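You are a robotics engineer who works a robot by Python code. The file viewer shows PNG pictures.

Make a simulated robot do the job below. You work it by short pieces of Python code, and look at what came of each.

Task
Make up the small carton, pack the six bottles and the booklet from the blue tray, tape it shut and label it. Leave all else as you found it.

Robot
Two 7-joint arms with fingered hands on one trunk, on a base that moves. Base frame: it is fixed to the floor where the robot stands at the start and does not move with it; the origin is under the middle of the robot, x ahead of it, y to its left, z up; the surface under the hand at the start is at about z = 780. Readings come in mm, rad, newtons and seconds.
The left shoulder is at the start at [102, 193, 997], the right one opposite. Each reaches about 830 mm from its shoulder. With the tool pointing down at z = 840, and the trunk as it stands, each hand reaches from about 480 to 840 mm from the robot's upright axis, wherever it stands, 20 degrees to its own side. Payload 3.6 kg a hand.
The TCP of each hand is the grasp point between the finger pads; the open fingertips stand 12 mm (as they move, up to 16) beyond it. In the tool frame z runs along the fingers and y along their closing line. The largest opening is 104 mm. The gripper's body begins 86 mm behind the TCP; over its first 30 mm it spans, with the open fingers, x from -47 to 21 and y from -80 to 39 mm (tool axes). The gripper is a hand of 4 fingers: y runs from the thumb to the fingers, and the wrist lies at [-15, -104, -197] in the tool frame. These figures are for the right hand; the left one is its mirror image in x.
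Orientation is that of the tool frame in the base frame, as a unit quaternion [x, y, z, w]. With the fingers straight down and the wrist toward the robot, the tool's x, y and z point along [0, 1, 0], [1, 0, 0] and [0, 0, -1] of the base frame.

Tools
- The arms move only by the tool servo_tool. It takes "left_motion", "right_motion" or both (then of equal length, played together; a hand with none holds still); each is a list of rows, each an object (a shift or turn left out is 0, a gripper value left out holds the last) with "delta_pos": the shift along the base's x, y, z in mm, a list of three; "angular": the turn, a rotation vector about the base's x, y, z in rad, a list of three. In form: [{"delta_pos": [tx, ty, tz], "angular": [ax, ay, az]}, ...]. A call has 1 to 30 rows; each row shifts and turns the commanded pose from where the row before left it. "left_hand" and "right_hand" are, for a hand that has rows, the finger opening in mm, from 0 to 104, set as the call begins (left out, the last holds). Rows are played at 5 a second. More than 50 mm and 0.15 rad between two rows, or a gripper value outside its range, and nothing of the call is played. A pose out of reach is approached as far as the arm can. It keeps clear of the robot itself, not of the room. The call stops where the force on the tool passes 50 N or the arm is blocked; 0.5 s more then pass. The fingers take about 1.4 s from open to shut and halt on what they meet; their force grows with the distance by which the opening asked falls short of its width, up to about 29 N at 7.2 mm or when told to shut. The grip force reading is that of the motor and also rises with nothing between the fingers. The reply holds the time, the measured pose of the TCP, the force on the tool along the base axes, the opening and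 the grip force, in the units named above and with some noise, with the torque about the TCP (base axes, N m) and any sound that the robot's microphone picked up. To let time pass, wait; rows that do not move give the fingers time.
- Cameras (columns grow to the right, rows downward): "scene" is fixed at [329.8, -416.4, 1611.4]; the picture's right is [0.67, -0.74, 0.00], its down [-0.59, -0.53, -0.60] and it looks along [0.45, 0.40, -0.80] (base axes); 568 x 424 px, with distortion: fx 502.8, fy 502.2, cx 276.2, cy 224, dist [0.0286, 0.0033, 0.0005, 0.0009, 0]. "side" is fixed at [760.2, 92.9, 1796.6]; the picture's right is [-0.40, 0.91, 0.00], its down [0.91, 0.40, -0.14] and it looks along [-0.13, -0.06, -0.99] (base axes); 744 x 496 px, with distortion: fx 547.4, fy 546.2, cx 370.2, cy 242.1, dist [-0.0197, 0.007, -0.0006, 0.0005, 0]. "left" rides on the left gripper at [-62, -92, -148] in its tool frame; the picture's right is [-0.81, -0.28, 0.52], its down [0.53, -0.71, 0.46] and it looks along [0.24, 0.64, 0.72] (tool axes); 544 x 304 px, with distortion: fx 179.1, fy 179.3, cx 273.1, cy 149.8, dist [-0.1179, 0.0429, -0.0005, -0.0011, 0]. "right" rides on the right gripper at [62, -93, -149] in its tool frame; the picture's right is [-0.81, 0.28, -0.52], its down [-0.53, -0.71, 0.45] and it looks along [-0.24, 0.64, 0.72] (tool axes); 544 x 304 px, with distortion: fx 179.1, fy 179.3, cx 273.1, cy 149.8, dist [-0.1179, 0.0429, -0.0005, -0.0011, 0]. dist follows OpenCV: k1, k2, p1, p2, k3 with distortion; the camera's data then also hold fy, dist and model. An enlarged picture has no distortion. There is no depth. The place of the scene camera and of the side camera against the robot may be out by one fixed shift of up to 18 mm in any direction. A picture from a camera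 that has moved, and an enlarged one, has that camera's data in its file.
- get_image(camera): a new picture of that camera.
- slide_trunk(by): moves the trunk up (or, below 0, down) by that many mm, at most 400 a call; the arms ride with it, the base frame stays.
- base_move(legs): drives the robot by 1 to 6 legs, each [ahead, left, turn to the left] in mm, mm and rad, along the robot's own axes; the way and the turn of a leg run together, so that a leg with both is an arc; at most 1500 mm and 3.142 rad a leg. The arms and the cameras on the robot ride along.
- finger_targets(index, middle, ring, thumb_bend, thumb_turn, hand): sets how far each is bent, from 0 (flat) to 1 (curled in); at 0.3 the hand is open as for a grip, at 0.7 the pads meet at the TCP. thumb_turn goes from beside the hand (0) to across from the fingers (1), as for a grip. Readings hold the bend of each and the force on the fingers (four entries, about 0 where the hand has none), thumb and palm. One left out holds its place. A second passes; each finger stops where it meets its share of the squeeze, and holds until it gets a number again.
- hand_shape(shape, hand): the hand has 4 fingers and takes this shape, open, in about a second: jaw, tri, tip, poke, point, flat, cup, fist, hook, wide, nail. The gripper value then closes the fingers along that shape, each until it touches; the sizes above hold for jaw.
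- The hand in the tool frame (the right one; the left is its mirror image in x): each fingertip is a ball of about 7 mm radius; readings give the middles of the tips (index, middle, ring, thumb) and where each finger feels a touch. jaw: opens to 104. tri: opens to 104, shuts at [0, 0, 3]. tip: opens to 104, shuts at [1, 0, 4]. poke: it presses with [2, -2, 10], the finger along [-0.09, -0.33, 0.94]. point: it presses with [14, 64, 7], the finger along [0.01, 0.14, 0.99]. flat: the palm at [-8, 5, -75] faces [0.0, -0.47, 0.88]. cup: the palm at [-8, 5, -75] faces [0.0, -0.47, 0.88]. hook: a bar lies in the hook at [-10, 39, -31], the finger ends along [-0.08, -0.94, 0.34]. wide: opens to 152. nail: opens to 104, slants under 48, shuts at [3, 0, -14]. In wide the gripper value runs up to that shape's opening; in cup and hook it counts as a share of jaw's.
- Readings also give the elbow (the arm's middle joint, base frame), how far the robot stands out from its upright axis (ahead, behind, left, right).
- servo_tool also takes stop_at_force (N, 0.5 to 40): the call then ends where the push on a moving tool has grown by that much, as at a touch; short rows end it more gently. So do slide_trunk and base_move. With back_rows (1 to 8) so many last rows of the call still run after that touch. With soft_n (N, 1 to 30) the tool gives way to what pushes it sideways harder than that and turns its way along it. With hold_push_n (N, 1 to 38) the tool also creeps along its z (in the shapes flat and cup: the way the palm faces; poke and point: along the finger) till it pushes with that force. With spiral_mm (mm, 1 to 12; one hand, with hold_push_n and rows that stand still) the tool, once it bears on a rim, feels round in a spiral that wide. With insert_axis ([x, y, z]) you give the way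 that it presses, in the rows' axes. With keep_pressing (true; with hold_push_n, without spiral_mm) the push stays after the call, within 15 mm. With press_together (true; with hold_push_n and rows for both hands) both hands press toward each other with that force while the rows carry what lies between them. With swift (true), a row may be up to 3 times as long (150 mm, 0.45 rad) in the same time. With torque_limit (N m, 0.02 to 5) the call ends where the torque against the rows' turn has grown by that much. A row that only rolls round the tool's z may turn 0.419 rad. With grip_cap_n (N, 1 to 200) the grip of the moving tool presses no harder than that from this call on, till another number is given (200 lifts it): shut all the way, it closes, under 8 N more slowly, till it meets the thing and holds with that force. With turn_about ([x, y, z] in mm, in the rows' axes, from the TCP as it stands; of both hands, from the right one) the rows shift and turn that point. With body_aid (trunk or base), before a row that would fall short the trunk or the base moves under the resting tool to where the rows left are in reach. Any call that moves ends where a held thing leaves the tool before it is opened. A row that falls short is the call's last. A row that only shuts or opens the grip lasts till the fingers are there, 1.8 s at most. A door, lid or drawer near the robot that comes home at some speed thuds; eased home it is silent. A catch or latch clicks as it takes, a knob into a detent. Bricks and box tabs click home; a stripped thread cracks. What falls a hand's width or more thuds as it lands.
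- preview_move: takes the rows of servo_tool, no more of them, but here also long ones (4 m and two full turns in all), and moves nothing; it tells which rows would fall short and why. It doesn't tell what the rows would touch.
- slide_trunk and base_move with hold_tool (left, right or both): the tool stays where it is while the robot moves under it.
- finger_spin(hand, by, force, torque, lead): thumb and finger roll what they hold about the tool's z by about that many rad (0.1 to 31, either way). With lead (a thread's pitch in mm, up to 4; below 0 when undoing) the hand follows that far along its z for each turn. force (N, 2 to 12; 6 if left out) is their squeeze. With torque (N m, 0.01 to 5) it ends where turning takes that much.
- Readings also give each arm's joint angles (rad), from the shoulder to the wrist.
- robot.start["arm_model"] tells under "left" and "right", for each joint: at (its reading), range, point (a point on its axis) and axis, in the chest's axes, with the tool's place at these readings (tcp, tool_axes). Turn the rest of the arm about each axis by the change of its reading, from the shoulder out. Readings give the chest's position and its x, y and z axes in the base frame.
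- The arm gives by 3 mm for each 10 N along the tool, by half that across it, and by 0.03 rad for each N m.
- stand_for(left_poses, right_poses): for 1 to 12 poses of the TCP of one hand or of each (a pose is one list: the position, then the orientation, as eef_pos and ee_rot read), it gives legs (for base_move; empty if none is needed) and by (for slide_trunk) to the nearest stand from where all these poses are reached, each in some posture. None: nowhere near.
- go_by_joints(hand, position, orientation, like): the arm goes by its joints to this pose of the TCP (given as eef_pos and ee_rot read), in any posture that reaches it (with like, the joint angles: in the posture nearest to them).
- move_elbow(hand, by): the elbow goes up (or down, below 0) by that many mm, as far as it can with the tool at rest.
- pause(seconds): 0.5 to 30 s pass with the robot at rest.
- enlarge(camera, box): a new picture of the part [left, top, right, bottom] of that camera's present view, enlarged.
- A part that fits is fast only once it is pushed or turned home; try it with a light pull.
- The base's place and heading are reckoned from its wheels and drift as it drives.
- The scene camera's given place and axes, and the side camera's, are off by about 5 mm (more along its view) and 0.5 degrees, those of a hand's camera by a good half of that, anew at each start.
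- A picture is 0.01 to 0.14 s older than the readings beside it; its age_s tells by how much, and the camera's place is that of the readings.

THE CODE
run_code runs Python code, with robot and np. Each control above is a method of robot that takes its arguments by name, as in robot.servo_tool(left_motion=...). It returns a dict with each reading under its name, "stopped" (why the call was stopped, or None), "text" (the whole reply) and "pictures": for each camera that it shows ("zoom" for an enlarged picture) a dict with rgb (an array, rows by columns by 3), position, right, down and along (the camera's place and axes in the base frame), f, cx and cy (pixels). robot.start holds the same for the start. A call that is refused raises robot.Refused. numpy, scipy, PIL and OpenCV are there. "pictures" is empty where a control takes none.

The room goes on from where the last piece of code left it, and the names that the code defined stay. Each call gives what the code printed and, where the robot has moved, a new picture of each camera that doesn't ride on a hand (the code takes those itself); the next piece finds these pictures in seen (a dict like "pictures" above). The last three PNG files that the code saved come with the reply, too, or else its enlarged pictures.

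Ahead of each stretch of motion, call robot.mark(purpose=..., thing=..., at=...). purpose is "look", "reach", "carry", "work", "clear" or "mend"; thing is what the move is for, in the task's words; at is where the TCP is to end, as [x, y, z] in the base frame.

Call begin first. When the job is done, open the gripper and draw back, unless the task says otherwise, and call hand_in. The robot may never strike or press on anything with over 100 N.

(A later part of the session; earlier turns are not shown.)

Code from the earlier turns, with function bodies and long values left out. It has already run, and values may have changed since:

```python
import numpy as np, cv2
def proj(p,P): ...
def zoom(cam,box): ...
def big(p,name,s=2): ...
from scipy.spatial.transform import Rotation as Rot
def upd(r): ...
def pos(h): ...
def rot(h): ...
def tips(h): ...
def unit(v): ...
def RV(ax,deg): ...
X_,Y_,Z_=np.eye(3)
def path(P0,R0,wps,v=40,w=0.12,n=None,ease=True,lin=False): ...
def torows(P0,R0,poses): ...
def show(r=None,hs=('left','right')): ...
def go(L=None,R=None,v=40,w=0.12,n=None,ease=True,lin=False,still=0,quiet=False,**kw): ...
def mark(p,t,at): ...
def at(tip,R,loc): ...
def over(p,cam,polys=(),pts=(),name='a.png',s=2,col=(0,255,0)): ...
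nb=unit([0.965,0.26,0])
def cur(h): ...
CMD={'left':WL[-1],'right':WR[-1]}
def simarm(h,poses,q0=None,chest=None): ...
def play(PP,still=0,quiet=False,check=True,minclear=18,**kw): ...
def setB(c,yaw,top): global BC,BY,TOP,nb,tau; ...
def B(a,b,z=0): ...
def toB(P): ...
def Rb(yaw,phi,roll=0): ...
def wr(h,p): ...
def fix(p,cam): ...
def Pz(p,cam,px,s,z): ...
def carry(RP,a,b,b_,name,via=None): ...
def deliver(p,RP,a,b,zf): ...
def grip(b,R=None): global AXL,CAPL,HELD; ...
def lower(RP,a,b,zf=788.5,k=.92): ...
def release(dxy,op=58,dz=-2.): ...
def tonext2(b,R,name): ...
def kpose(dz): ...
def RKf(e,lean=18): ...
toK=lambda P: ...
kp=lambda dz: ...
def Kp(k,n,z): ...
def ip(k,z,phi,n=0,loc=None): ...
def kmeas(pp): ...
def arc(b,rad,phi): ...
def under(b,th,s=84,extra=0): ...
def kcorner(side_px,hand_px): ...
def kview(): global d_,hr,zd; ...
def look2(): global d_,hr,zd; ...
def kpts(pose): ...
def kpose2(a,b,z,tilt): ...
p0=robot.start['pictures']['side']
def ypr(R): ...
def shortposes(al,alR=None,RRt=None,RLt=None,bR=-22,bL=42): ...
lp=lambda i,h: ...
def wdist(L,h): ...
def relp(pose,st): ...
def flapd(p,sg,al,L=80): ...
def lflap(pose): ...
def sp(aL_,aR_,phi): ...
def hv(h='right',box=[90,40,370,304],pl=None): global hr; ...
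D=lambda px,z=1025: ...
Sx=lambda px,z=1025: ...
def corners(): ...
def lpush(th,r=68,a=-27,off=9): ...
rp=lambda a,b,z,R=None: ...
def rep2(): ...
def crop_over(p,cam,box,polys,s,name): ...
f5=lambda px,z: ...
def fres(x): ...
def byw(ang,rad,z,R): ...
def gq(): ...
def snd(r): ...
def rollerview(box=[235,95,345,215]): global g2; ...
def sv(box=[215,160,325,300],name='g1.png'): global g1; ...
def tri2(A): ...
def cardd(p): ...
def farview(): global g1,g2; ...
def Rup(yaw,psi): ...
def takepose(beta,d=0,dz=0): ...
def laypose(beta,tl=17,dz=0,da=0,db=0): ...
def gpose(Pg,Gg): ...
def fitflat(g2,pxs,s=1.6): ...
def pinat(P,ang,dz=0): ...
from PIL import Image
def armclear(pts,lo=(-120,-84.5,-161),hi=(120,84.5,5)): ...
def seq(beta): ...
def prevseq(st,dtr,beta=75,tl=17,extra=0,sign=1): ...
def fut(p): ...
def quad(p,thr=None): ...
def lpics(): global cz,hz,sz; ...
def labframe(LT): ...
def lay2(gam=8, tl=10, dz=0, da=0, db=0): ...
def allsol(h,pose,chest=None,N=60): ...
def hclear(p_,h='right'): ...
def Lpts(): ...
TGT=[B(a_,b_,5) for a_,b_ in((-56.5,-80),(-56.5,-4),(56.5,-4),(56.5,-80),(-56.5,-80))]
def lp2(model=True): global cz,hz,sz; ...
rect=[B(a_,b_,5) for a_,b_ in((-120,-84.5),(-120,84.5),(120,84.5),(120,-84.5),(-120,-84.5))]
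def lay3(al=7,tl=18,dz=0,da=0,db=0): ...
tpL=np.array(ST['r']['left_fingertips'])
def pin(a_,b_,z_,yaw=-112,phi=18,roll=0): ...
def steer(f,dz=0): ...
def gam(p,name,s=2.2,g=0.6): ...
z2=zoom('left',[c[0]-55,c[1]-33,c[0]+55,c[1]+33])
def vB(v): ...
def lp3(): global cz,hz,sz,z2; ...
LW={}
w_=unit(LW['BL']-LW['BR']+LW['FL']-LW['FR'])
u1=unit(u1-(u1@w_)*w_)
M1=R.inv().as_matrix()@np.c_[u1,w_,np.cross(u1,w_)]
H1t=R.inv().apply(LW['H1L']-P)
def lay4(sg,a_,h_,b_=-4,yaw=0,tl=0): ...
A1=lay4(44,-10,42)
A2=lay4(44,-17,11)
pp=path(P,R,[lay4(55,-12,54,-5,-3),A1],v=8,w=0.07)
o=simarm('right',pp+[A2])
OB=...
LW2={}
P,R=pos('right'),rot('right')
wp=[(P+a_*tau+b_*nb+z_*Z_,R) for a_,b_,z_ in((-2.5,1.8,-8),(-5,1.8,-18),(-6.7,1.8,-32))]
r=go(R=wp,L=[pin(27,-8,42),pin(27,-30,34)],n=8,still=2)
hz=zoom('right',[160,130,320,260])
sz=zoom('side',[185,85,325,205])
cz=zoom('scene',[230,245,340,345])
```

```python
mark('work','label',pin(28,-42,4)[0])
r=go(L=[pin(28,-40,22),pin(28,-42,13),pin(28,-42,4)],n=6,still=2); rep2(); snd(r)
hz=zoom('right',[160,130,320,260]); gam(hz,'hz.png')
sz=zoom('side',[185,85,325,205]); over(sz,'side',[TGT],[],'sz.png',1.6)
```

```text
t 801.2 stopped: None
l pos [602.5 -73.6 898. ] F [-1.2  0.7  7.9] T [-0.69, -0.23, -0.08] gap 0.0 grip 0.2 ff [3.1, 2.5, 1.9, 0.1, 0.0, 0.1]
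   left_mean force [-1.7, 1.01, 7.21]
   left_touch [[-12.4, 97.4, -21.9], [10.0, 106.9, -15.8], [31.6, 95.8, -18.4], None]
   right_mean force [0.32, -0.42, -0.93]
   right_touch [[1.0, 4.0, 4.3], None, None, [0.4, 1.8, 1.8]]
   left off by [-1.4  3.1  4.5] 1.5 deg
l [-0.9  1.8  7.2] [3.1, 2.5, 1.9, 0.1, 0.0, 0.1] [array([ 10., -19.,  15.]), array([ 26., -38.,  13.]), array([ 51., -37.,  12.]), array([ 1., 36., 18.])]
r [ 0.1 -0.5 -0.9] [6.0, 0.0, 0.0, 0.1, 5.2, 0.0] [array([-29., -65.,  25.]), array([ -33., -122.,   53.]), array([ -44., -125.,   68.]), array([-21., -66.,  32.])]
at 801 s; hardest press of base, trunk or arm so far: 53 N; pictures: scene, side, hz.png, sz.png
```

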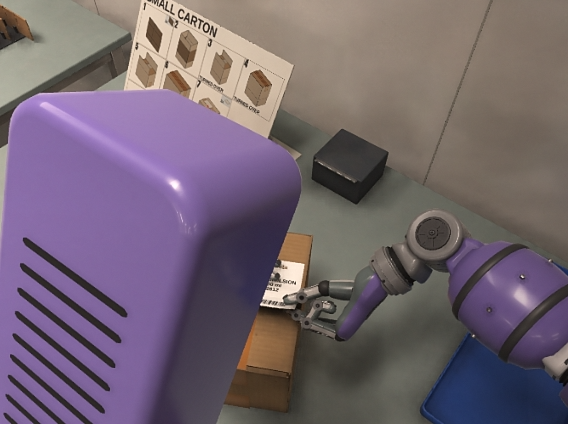

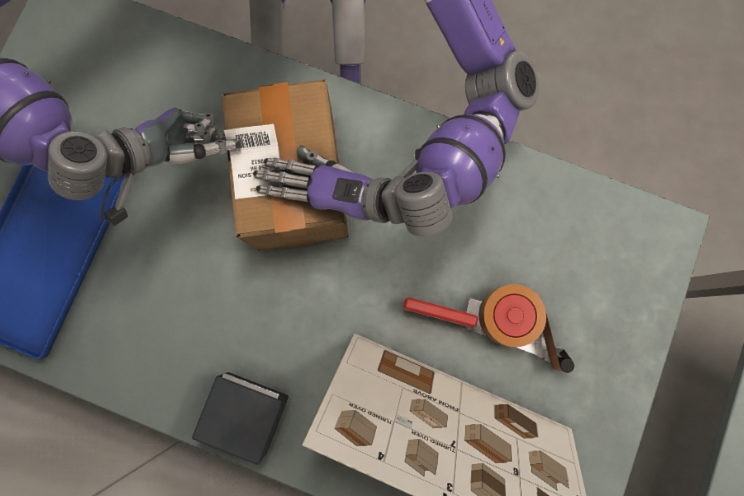

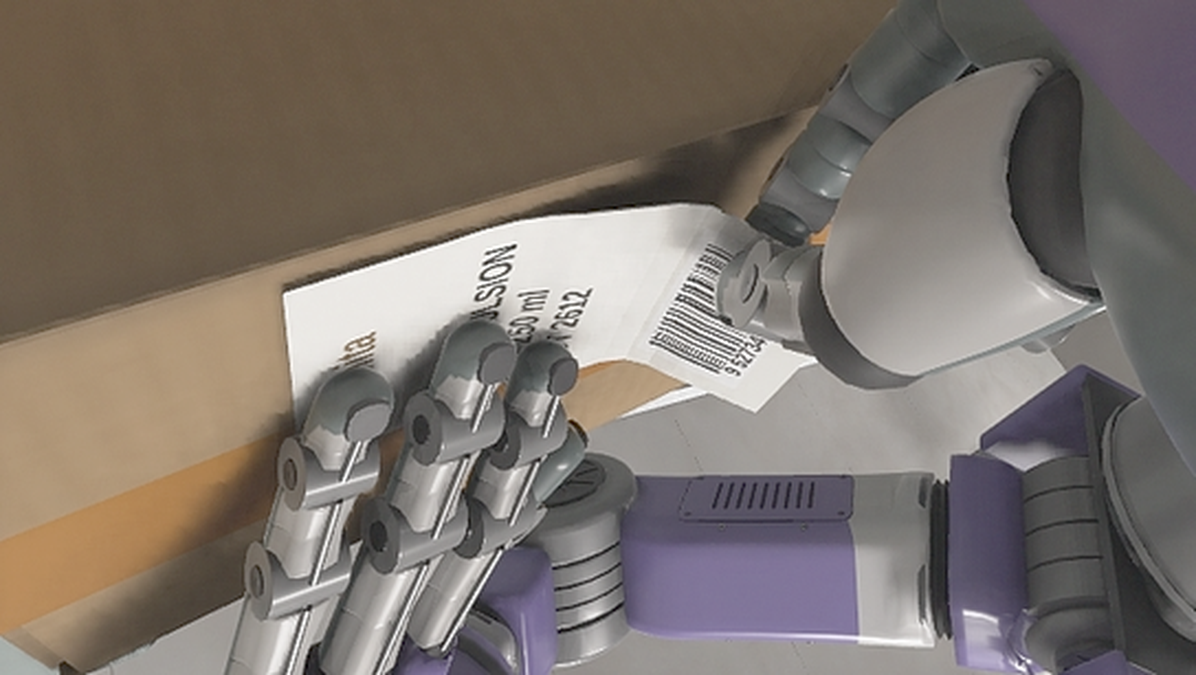

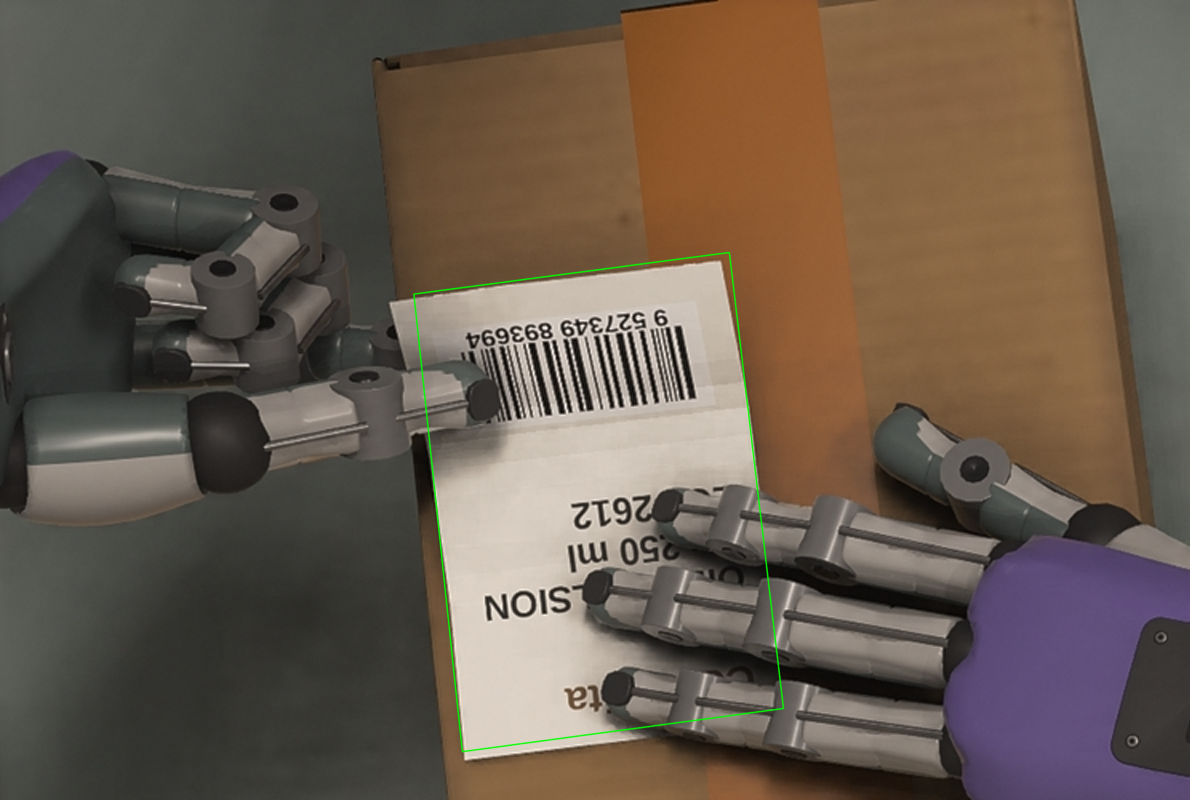

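```python
mark('clear','label',pos('right')-60*nb)
r=upd(robot.finger_targets(thumb_bend=0.48,hand='right')); show(r); rep2(); print(r['right_fingertips'],r['right_bend']); snd(r)
hz=zoom('right',[160,130,320,260]); gam(hz,'hz.png')
sz=zoom('side',[185,85,325,205]); over(sz,'side',[TGT],[],'sz.png',1.6)
```

```text
t 802.5 stopped: None
l pos [601.9 -75.8 897.8] F [-0.2 -1.9  9.1] T [-0.68, -0.11, -0.09] gap 96.1 grip 0.1 ff [4.9, 3.7, 0.2, 0.1, 0.0, 0.1]
r pos [ 600.4 -218.   972.1] F [ 1.   1.3 -1.6] T [0.0, 0.0, 0.02] gap 14.2 grip 0.2 ff [0.5, 0.0, 0.0, 0.1, 0.0, 0.0]
   left_mean force [-0.82, -0.73, 8.37]
   left_touch [[-13.2, 95.0, -19.3], [11.0, 105.0, -14.4], None, None]
   right_mean force [0.35, 1.14, -1.65]
   right_touch [[-0.1, 3.4, 6.0], None, None, None]
l [-1.1 -0.2  8.4] [4.9, 3.7, 0.2, 0.1, 0.0, 0.1] [array([  9., -19.,  12.]), array([ 25., -39.,  12.]), array([ 49., -38.,  12.]), array([-1., 34., 18.])]
r [ 0.9  0.8 -1.6] [0.5, 0.0, 0.0, 0.1, 0.0, 0.0] [array([-30., -67.,  24.]), array([ -33., -122.,   52.]), array([ -44., -125.,   67.]), array([ -9., -61.,  44.])]
[[0.3, 8.9, 2.5], [-8.2, -2.7, -57.8], [-25.8, -3.7, -65.7], [-1.6, -20.2, 5.4]] [0.68, 1.0, 1.0, 0.67, 1.0]
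at 803 s; hardest press of base, trunk or arm so far: 53 N; pictures: scene, side, hz.png, sz.png
```

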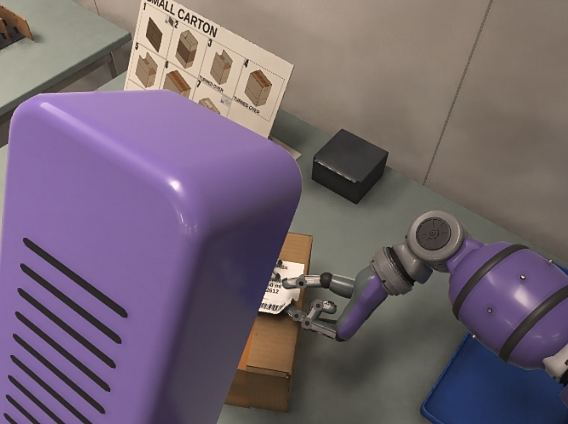

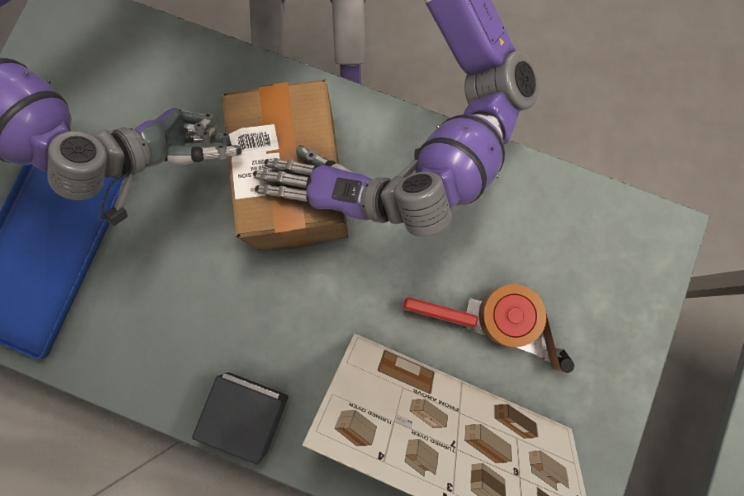

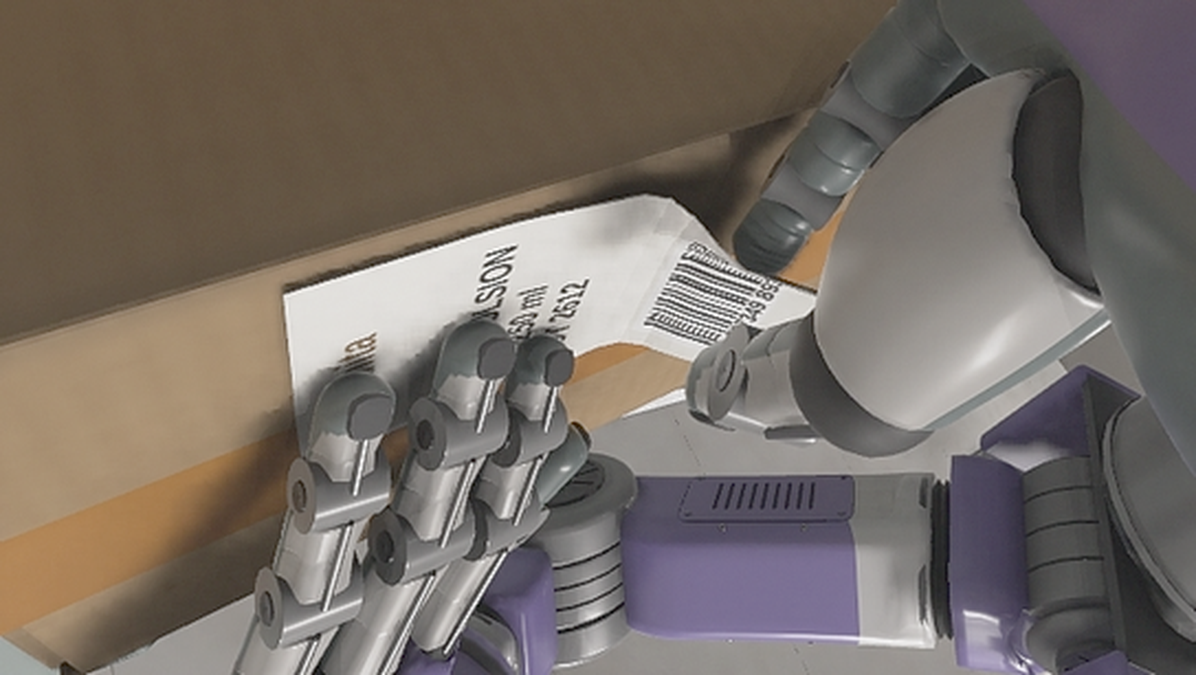

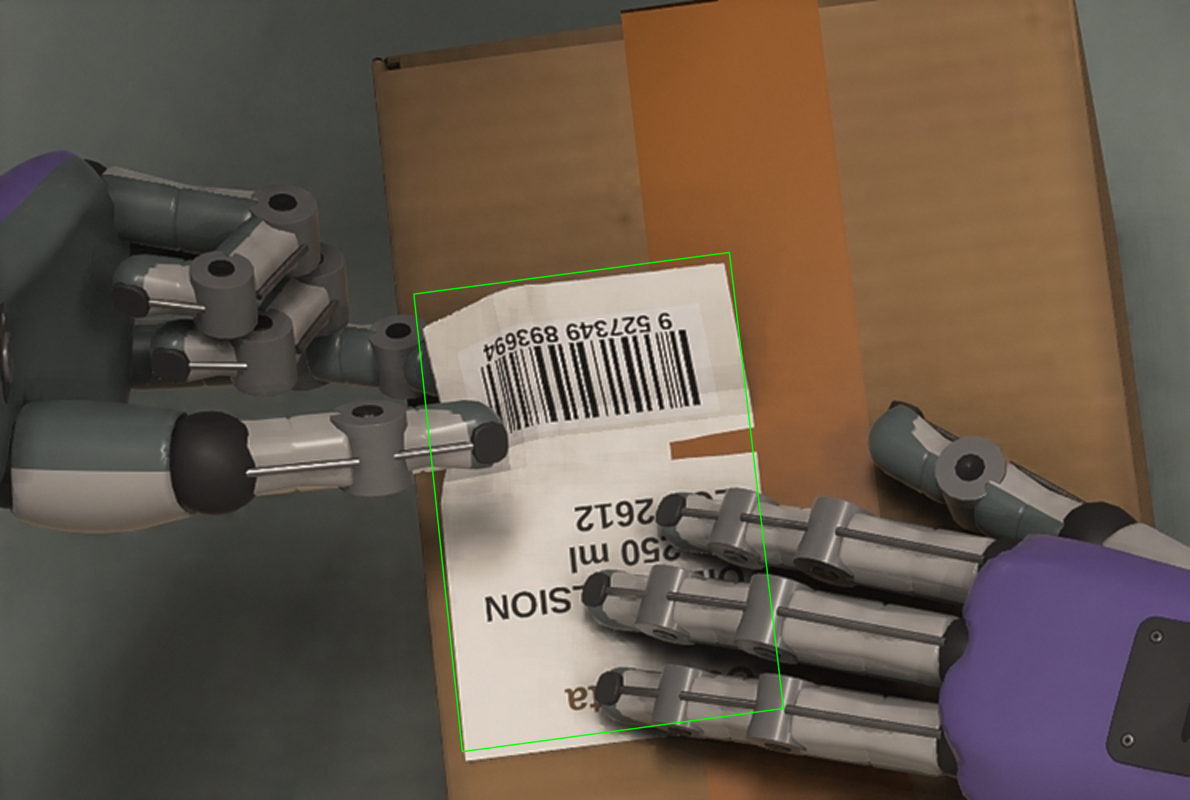

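```python
P,R=pos('right'),rot('right'); CMD.pop('right',None)
pp=[(P+a_*tau+b_*nb+z_*Z_,R) for a_,b_,z_ in((-2,-3,0),(-5,-7,0),(-8,-12,0),(-11,-17,0),(-14,-23,1),(-17,-29,2))]
mark('clear','label',pp[-1][0])
r=play({'right':pp},stop_at_force=6); rep2(); snd(r)
hz=zoom('right',[160,130,320,260]); gam(hz,'hz.png')
sz=zoom('side',[185,85,325,205]); over(sz,'side',[TGT],[],'sz.png',1.6)
```

```text
t 804.8 stopped: None
r pos [ 602.3 -253.5  974.1] F [-0.2 -0.1  0. ] T [-0.03, -0.02, -0.02] gap 30.7 grip 0.0 ff [0.0, 0.0, 0.0, 0.0, 0.1, 0.1]
   left_touch [[-11.5, 94.0, -19.2], [11.0, 105.0, -14.4], [31.6, 96.8, -18.2], None]
l [-1.1 -1.6  8.7] [2.8, 5.0, 0.4, 0.1, 0.0, 0.0] [array([  9., -20.,  11.]), array([ 26., -39.,  10.]), array([ 50., -39.,  13.]), array([-1., 34., 18.])]
r [-0.2  0.   0. ] [0.0, 0.0, 0.0, 0.0, 0.1, 0.1] [array([-46., -97.,  26.]), array([ -50., -155.,   54.]), array([ -61., -156.,   69.]), array([-16., -92.,  60.])]
at 805 s; hardest press of base, trunk or arm so far: 53 N; pictures: scene, side, hz.png, sz.png
```

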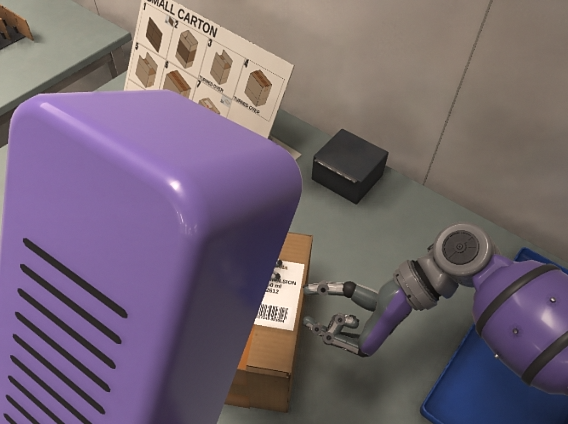

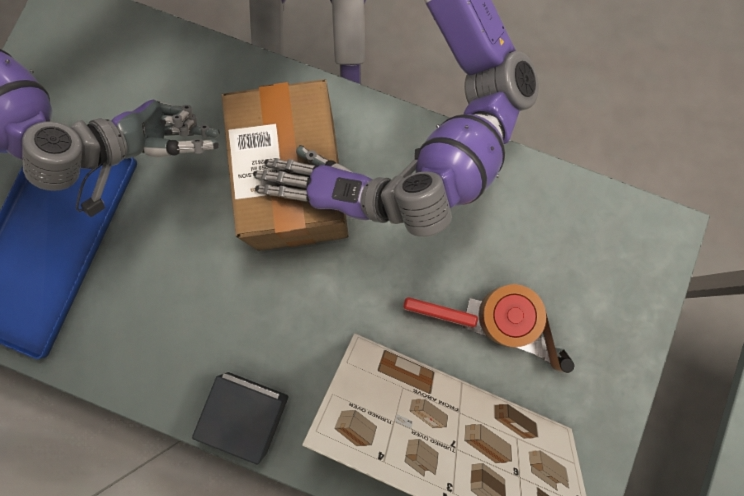

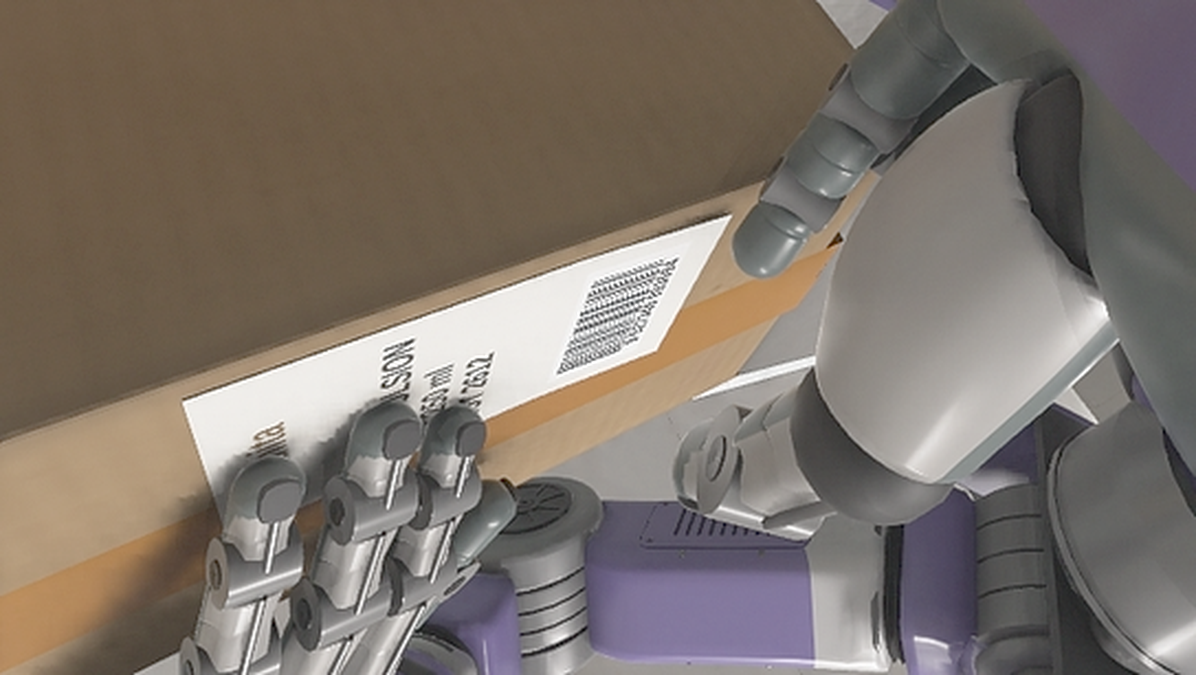

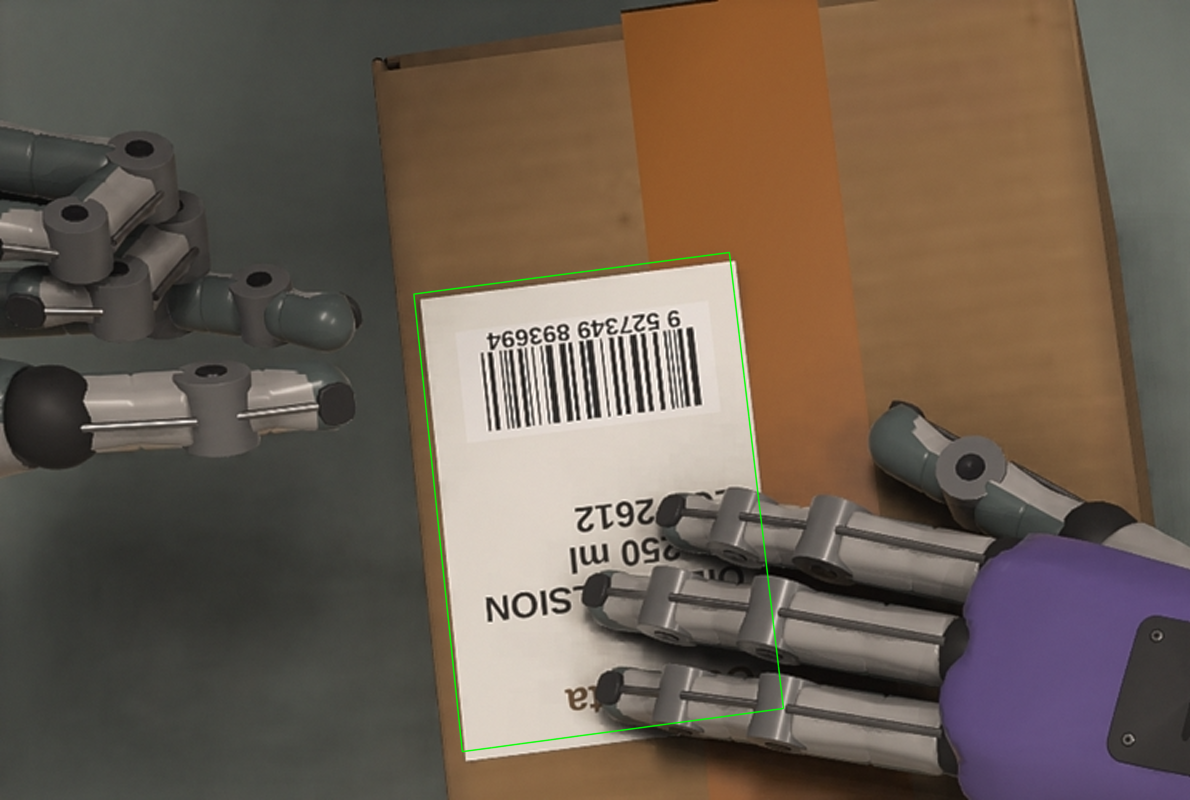

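```python
def wp_(a_,b_,z_=2): return at(B(a_,b_,z_),RV(nb,2.5)*Rb(-112,18),tpL[1])
P,R=pos('right'),rot('right'); CMD.pop('right',None)
Rrest=RV(nb,-35)*R
restR=(P-75*nb-10*tau+55*Z_,Rrest)
mark('work','label',wp_(-30,-74)[0])
ppL=path(*cur('left'),[wp_(28,-62),wp_(25,-74),wp_(10,-76),wp_(-22,-76),wp_(-32,-72)],v=11,w=0.05,ease=False,lin=True)
ppR=path(P,R,[(P-35*nb+15*Z_,RV(nb,-10)*R),restR],n=len(ppL))
print(len(ppL))
r=play({'left':ppL,'right':ppR}); rep2(); snd(r)
sz=zoom('side',[185,85,325,205]); over(sz,'side',[TGT,rect],[],'sz.png',1.6)
```

```text
9
t 807.1 stopped: None
l pos [ 568.8 -131.8  895.8] F [ 4.5  0.8 10. ] T [-0.95, -0.04, 0.4] gap 0.0 grip 0.1 ff [2.0, 6.4, 2.5, 0.1, 0.0, 0.0]
r pos [ 633.  -321.  1030.2] F [ 0.4 -0.3 -0.3] T [0.02, 0.0, 0.0] gap 30.7 grip 0.2 ff [0.1, 0.0, 0.0, 0.1, 0.0, 0.0]
   left_touch [[-11.5, 94.4, -19.3], [11.1, 104.9, -16.4], [33.0, 96.0, -19.6], None]
   left off by [2.  3.2 5.3] 1.8 deg
l [ 4.2 -1.7 10. ] [2.0, 6.4, 2.5, 0.1, 0.0, 0.0] [array([-44., -50.,  13.]), array([-27., -70.,  11.]), array([ -3., -68.,  11.]), array([-55.,   3.,  19.])]
r [ 0.2 -0.5 -0.3] [0.1, 0.0, 0.0, 0.1, 0.0, 0.0] [array([ -50., -170.,   80.]), array([ -70., -228.,  101.]), array([ -88., -230.,  107.]), array([ -45., -165.,  126.])]
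at 807 s; hardest press of base, trunk or arm so far: 53 N; pictures: scene, side, sz.png
```

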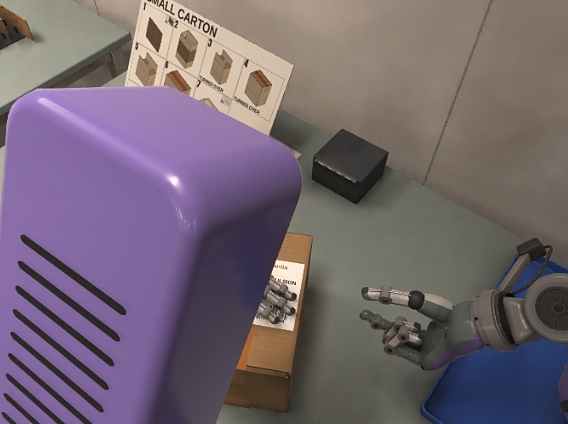

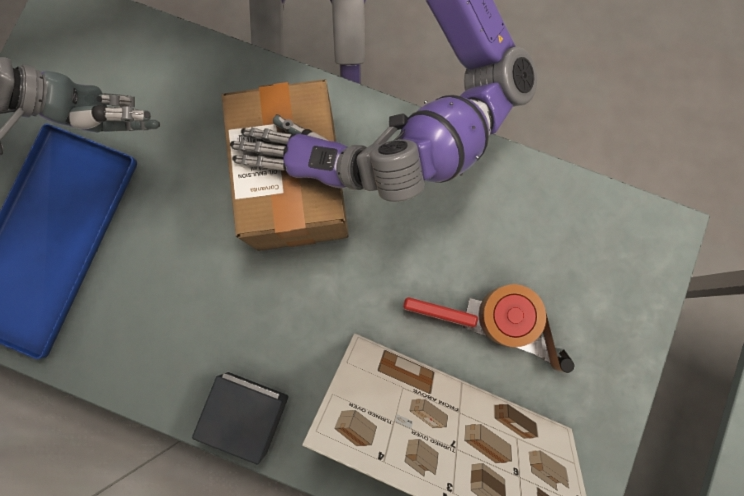

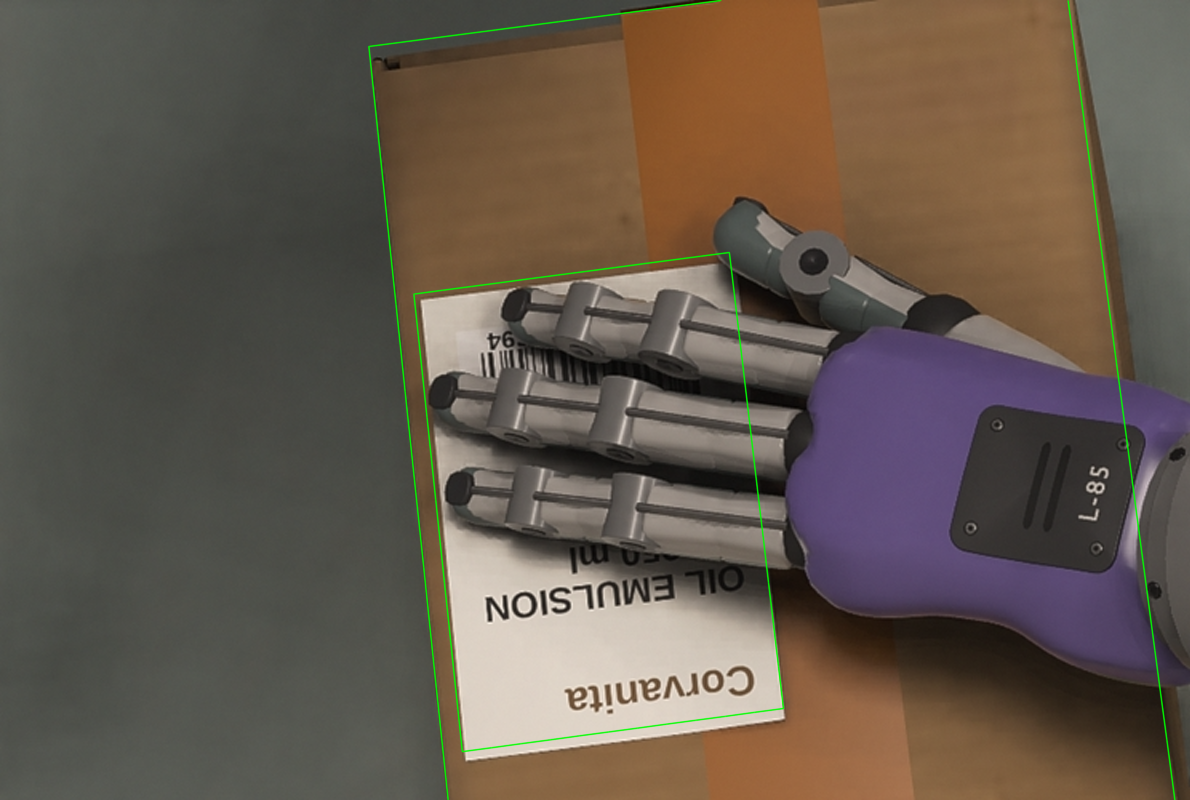

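```python
mark('work','label',wp_(29,-42)[0])
ppL=path(*cur('left'),[wp_(-51,-73),wp_(-36,-62),wp_(-29,-48),wp_(-29,-14),wp_(-20,-8),wp_(24,-9),wp_(31,-15),wp_(29,-42)],v=12,w=0.05,ease=False,lin=True)
print(len(ppL))
r=play({'left':ppL,'right':[cur('right')]*len(ppL)},right_hand=100,grip_cap_n=200); rep2(); snd(r)
sz=zoom('side',[185,85,325,205]); over(sz,'side',[TGT,rect],[],'sz.png',1.6)
```

```text
15
t 811.4 stopped: None
l pos [602.5 -74.8 896.2] F [-2.5  4.4 11.3] T [-1.13, -0.44, -0.13] gap 0.0 grip 0.1 ff [0.9, 8.6, 1.5, 0.1, 0.0, 0.0]
r pos [ 633.7 -321.6 1031.5] F [0.4 0.1 0.1] T [-0.02, -0.01, -0.02] gap 96.7 grip 0.0 ff [0.1, 0.0, 0.0, 0.0, 0.1, 0.0]
   left_touch [[-12.0, 93.8, -18.6], [11.1, 103.3, -14.8], [32.9, 94.6, -18.2], None]
   left off by [-0.3  2.6  5.7] 2.7 deg
l [ 0.2  5.1 11.3] [0.9, 8.6, 1.5, 0.1, 0.0, 0.0] [array([ 13., -18.,  14.]), array([ 29., -36.,  10.]), array([ 54., -36.,  12.]), array([ 3., 36., 19.])]
r [ 0.4 -0.1  0.1] [0.1, 0.0, 0.0, 0.0, 0.1, 0.0] [array([ -62., -176.,   36.]), array([ -67., -217.,  103.]), array([ -83., -220.,  110.]), array([ -36., -167.,  145.])]
at 811 s; hardest press of base, trunk or arm so far: 53 N; pictures: scene, side, sz.png
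```

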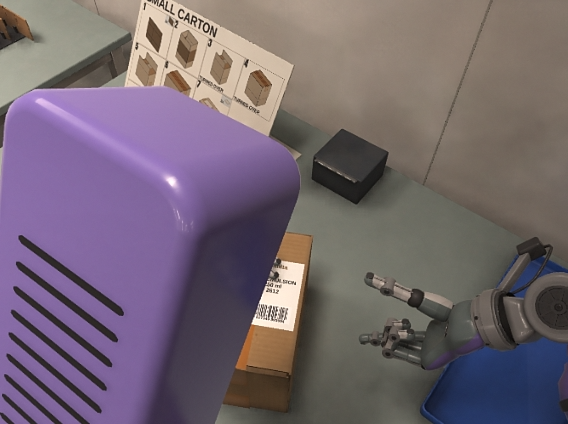

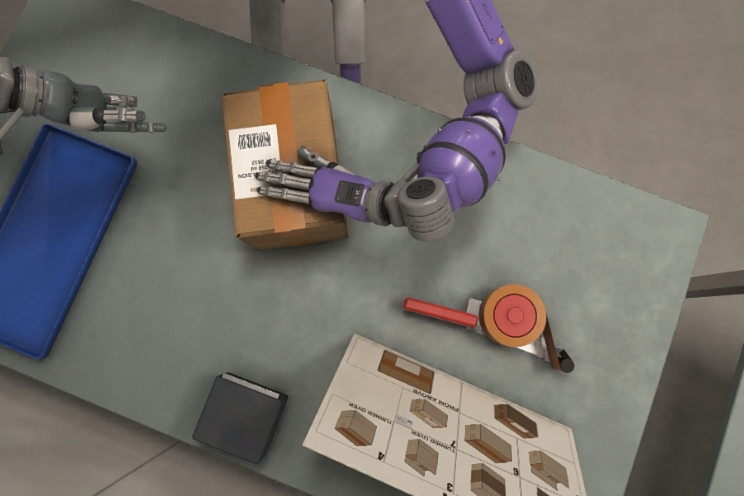

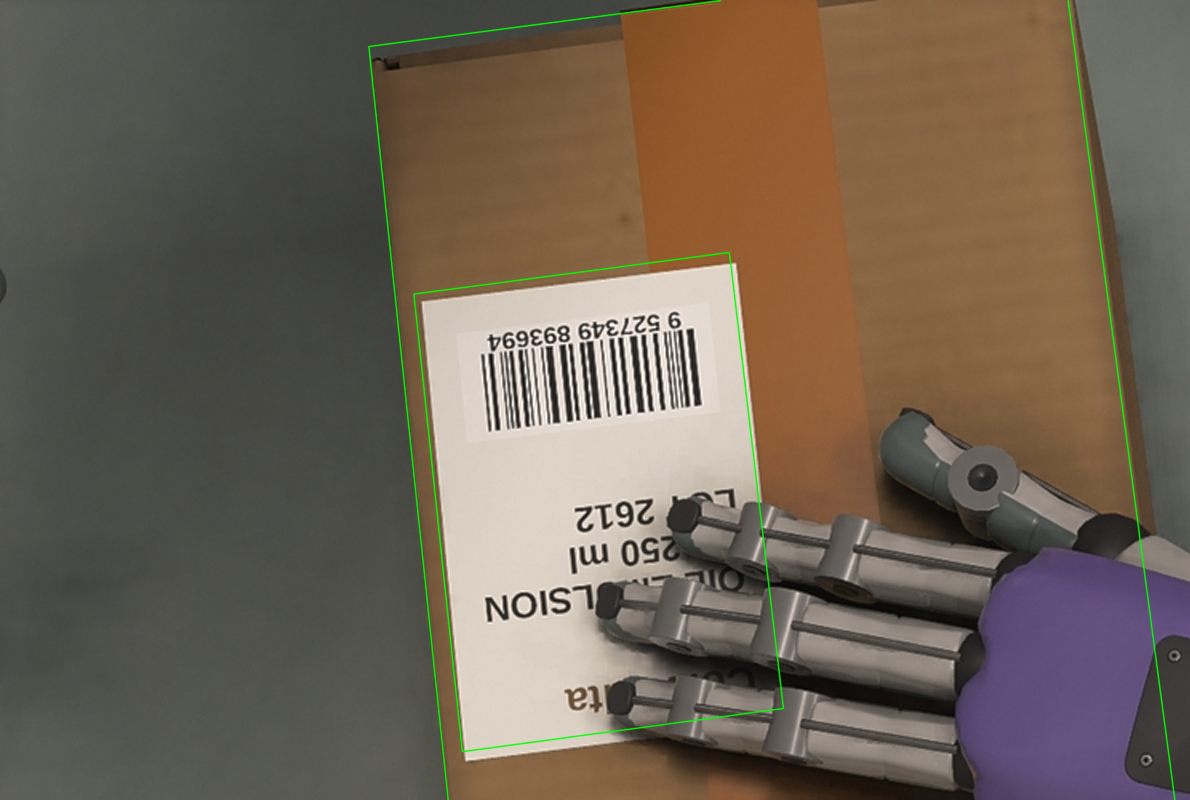

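```python
mark('work','label',wp_(50,-10)[0])
ppL=path(*cur('left'),[wp_(44,-68),wp_(51,-72),wp_(51,-10)],v=12,w=0.05,ease=False,lin=True)
r=play({'left':ppL}); print(r['left_finger forces'],[toB(t).round(0) for t in tips('left')])
endL=pin(20,190,135,-105,18)
mark('clear','label',endL[0])
r=go(L=[pin(50,2,28),pin(42,70,85),endL],v=35,w=0.08); rep2(); snd(r)
sz=zoom('side',[170,65,420,255]); over(sz,'side',[TGT],[],'sz.png',2)
hl=robot.get_image(camera='right')['pictures']['right']; c=proj(fix(hl,'right'),B(0,-42,5))[0]; print(c)
hz=zoom('right',[max(0,c[0]-70),max(0,c[1]-45),c[0]+70,min(304,c[1]+45)]); gam(hz,'hz.png',2.2,0.8)
cz=zoom('scene',[215,225,340,415]); big(cz,'cz.png',2)
```

```text
t 813.6 stopped: None
l pos [605.4 -40.  898. ] F [ 3.7 -3.9 10. ] T [-0.61, -0.2, 0.13] gap 0.0 grip 0.2 ff [0.1, 5.5, 3.8, 0.1, 0.0, 0.0]
   left_touch [None, [12.2, 103.9, -14.3], [34.2, 95.2, -17.7], None]
   left off by [ 0.7 -1.4  7.5] 1.6 deg
[0.1, 5.5, 3.8, 0.1, 0.0, 0.0] [array([34.,  8., 14.]), array([ 51., -11.,  12.]), array([ 75., -10.,  11.]), array([24., 62., 20.])]
t 816.0 stopped: None
l pos [ 461.9  113.2 1026.8] F [-0.1 -0.7  0.1] T [0.0, -0.03, 0.02] gap 0.0 grip 0.0 ff [0.0, 0.0, 0.1, 0.0, 0.1, 0.0]
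   left off by [-2.2  0.8  2.3] 0.6 deg
l [-0.5 -0.5  0.1] [0.0, 0.0, 0.1, 0.0, 0.1, 0.0] [array([ -1., 208., 139.]), array([ 17., 192., 137.]), array([ 42., 195., 139.]), array([-18., 260., 146.])]
r [ 0.1  1.  -0.5] [0.0, 0.1, 0.1, 0.0, 0.1, 0.0] [array([ -62., -176.,   34.]), array([ -67., -217.,  102.]), array([ -83., -221.,  108.]), array([ -36., -168.,  144.])]
[223.1 175.2]
at 816 s; hardest press of base, trunk or arm so far: 53 N; pictures: scene, side, sz.png, hz.png, cz.png
```

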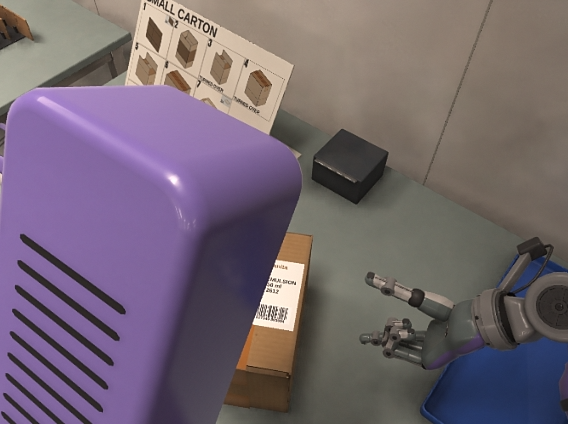

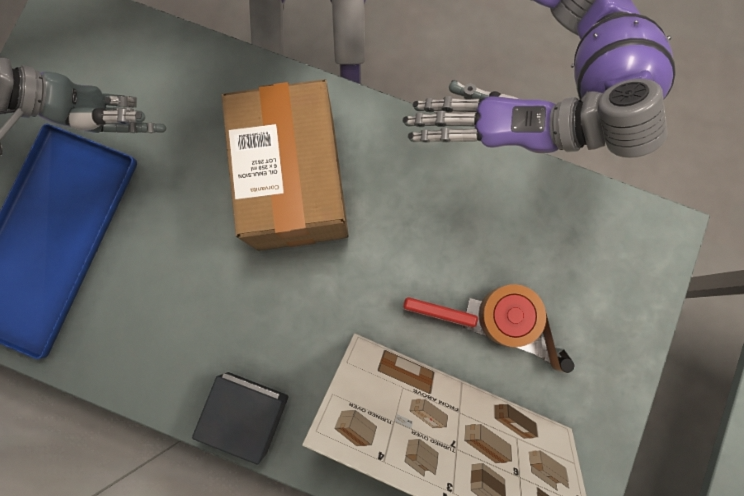

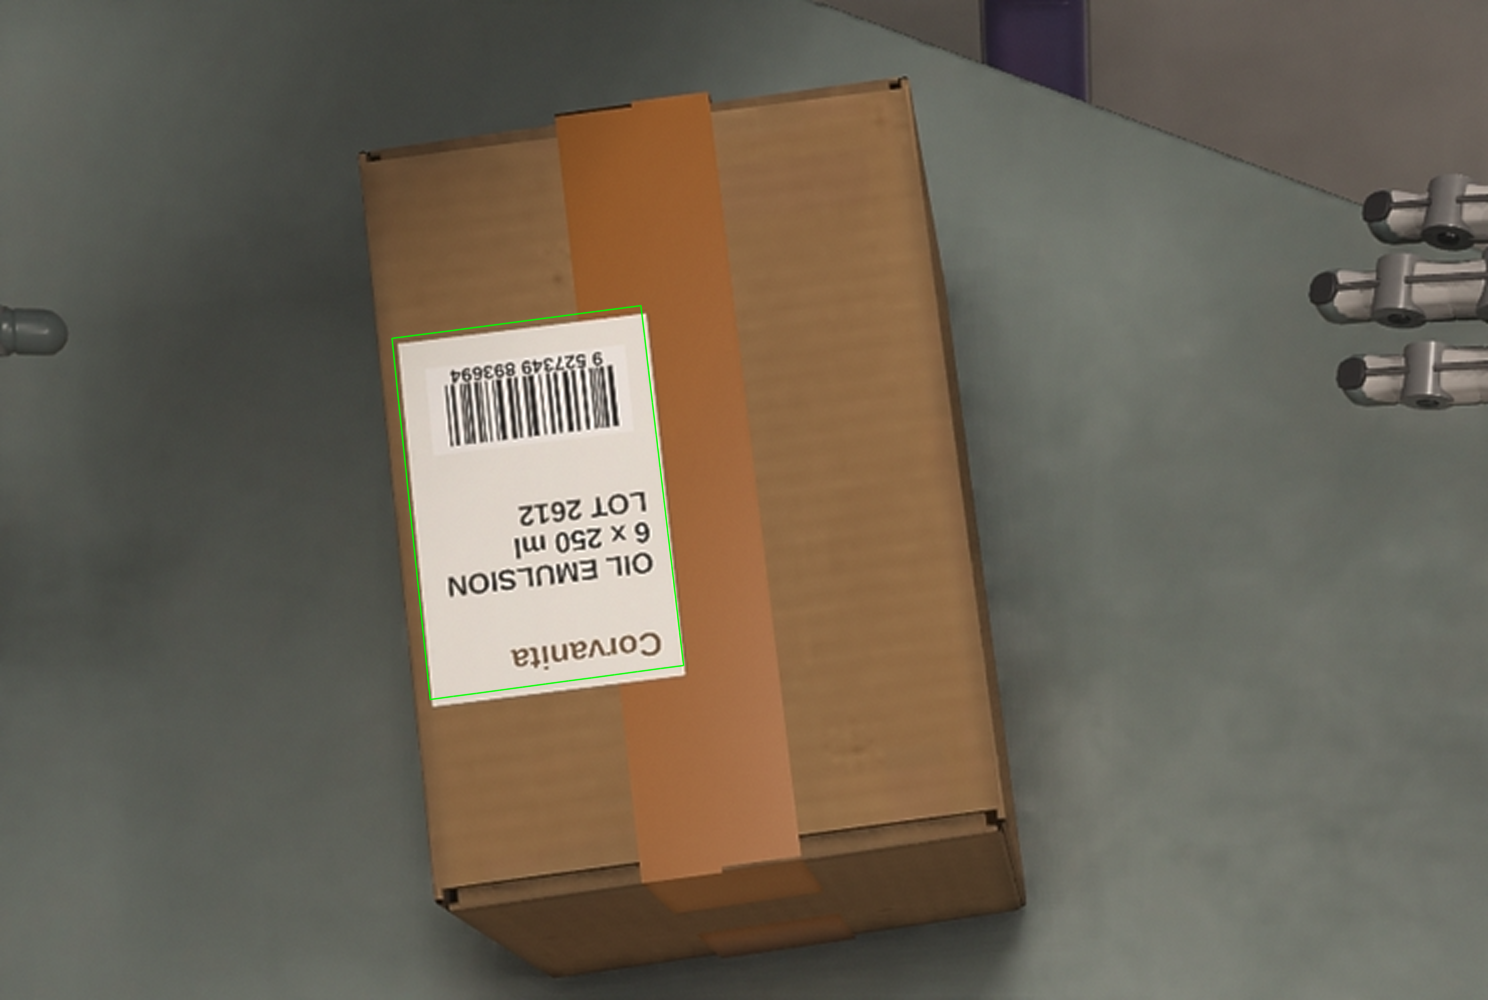

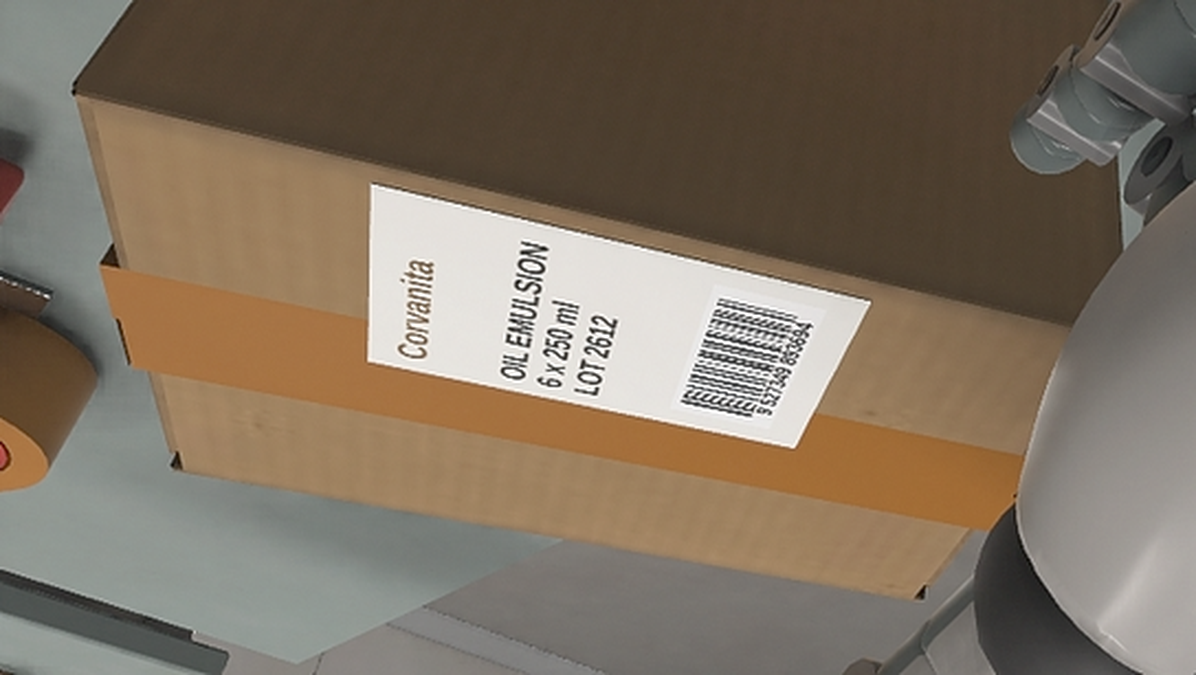

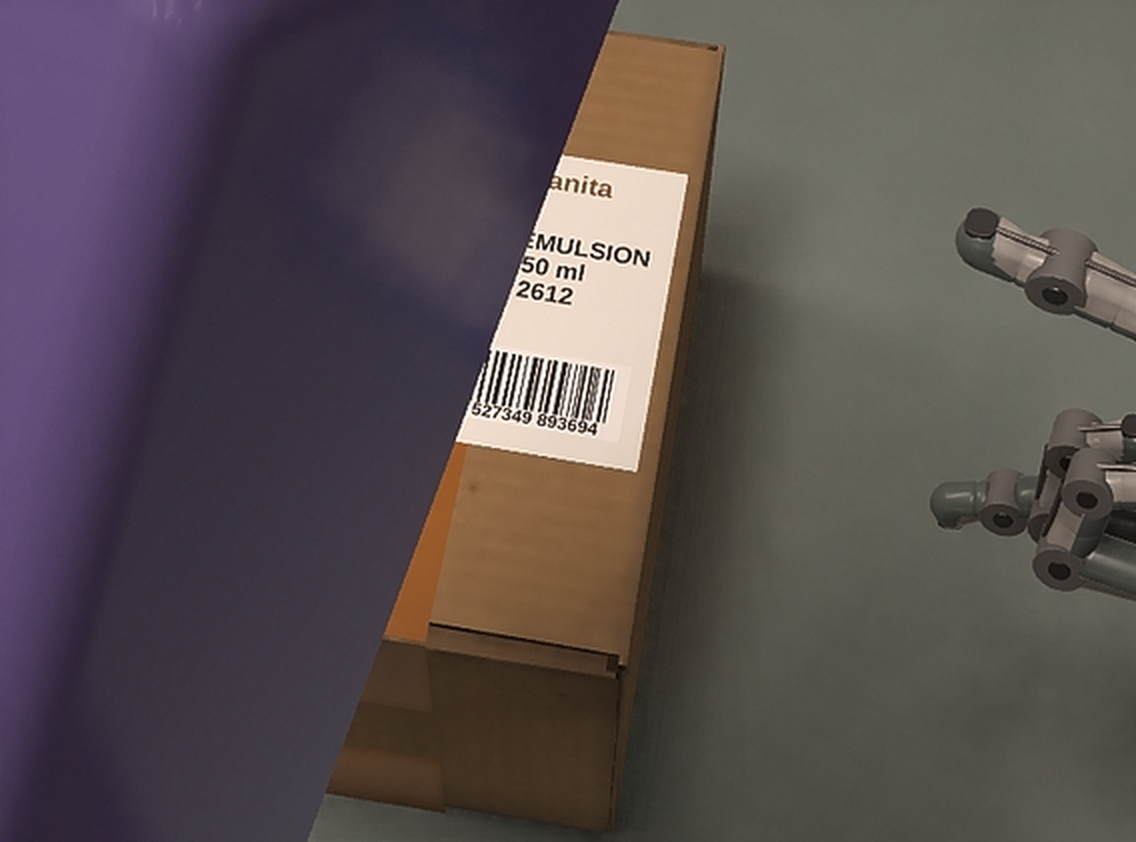

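```python
r=upd(robot.pause(seconds=3)); show(r); snd(r)
a=robot.get_image(camera='side')['pictures']['side']['rgb'].astype(np.uint8); b=p0['rgb'].astype(np.uint8)
Image.fromarray(np.concatenate([b,a],0)).resize((1116,1488),Image.LANCZOS).save('cmp.png')
e0=cv2.Canny(cv2.cvtColor(cv2.resize(b,None,fx=2,fy=2,interpolation=cv2.INTER_CUBIC),cv2.COLOR_RGB2GRAY),40,90); ov=cv2.resize(a,None,fx=2,fy=2,interpolation=cv2.INTER_CUBIC); ov[e0>0]=(0,255,0); Image.fromarray(ov).save('ov.png')
sz=zoom('side',[170,65,420,255]); over(sz,'side',[TGT],[],'sz.png',1.6)
```

```text
t 819.0 stopped: None
l pos [ 461.9  113.3 1026.6] F [ 0.9 -0.2  0.4] T [0.02, 0.01, 0.0] gap 0.0 grip 0.0 ff [0.1, 0.0, 0.0, 0.1, 0.0, 0.0]
r pos [ 634.1 -321.5 1029.3] F [0.1 0.3 0.5] T [0.02, -0.01, -0.01] gap 96.7 grip 0.1 ff [0.0, 0.0, 0.1, 0.1, 0.0, 0.0]
   left_mean force [-0.02, -0.03, 0.0]
   right_mean force [-0.04, 0.08, -0.01]
at 819 s; hardest press of base, trunk or arm so far: 53 N; pictures: scene, side, cmp.png, ov.png, sz.png
```

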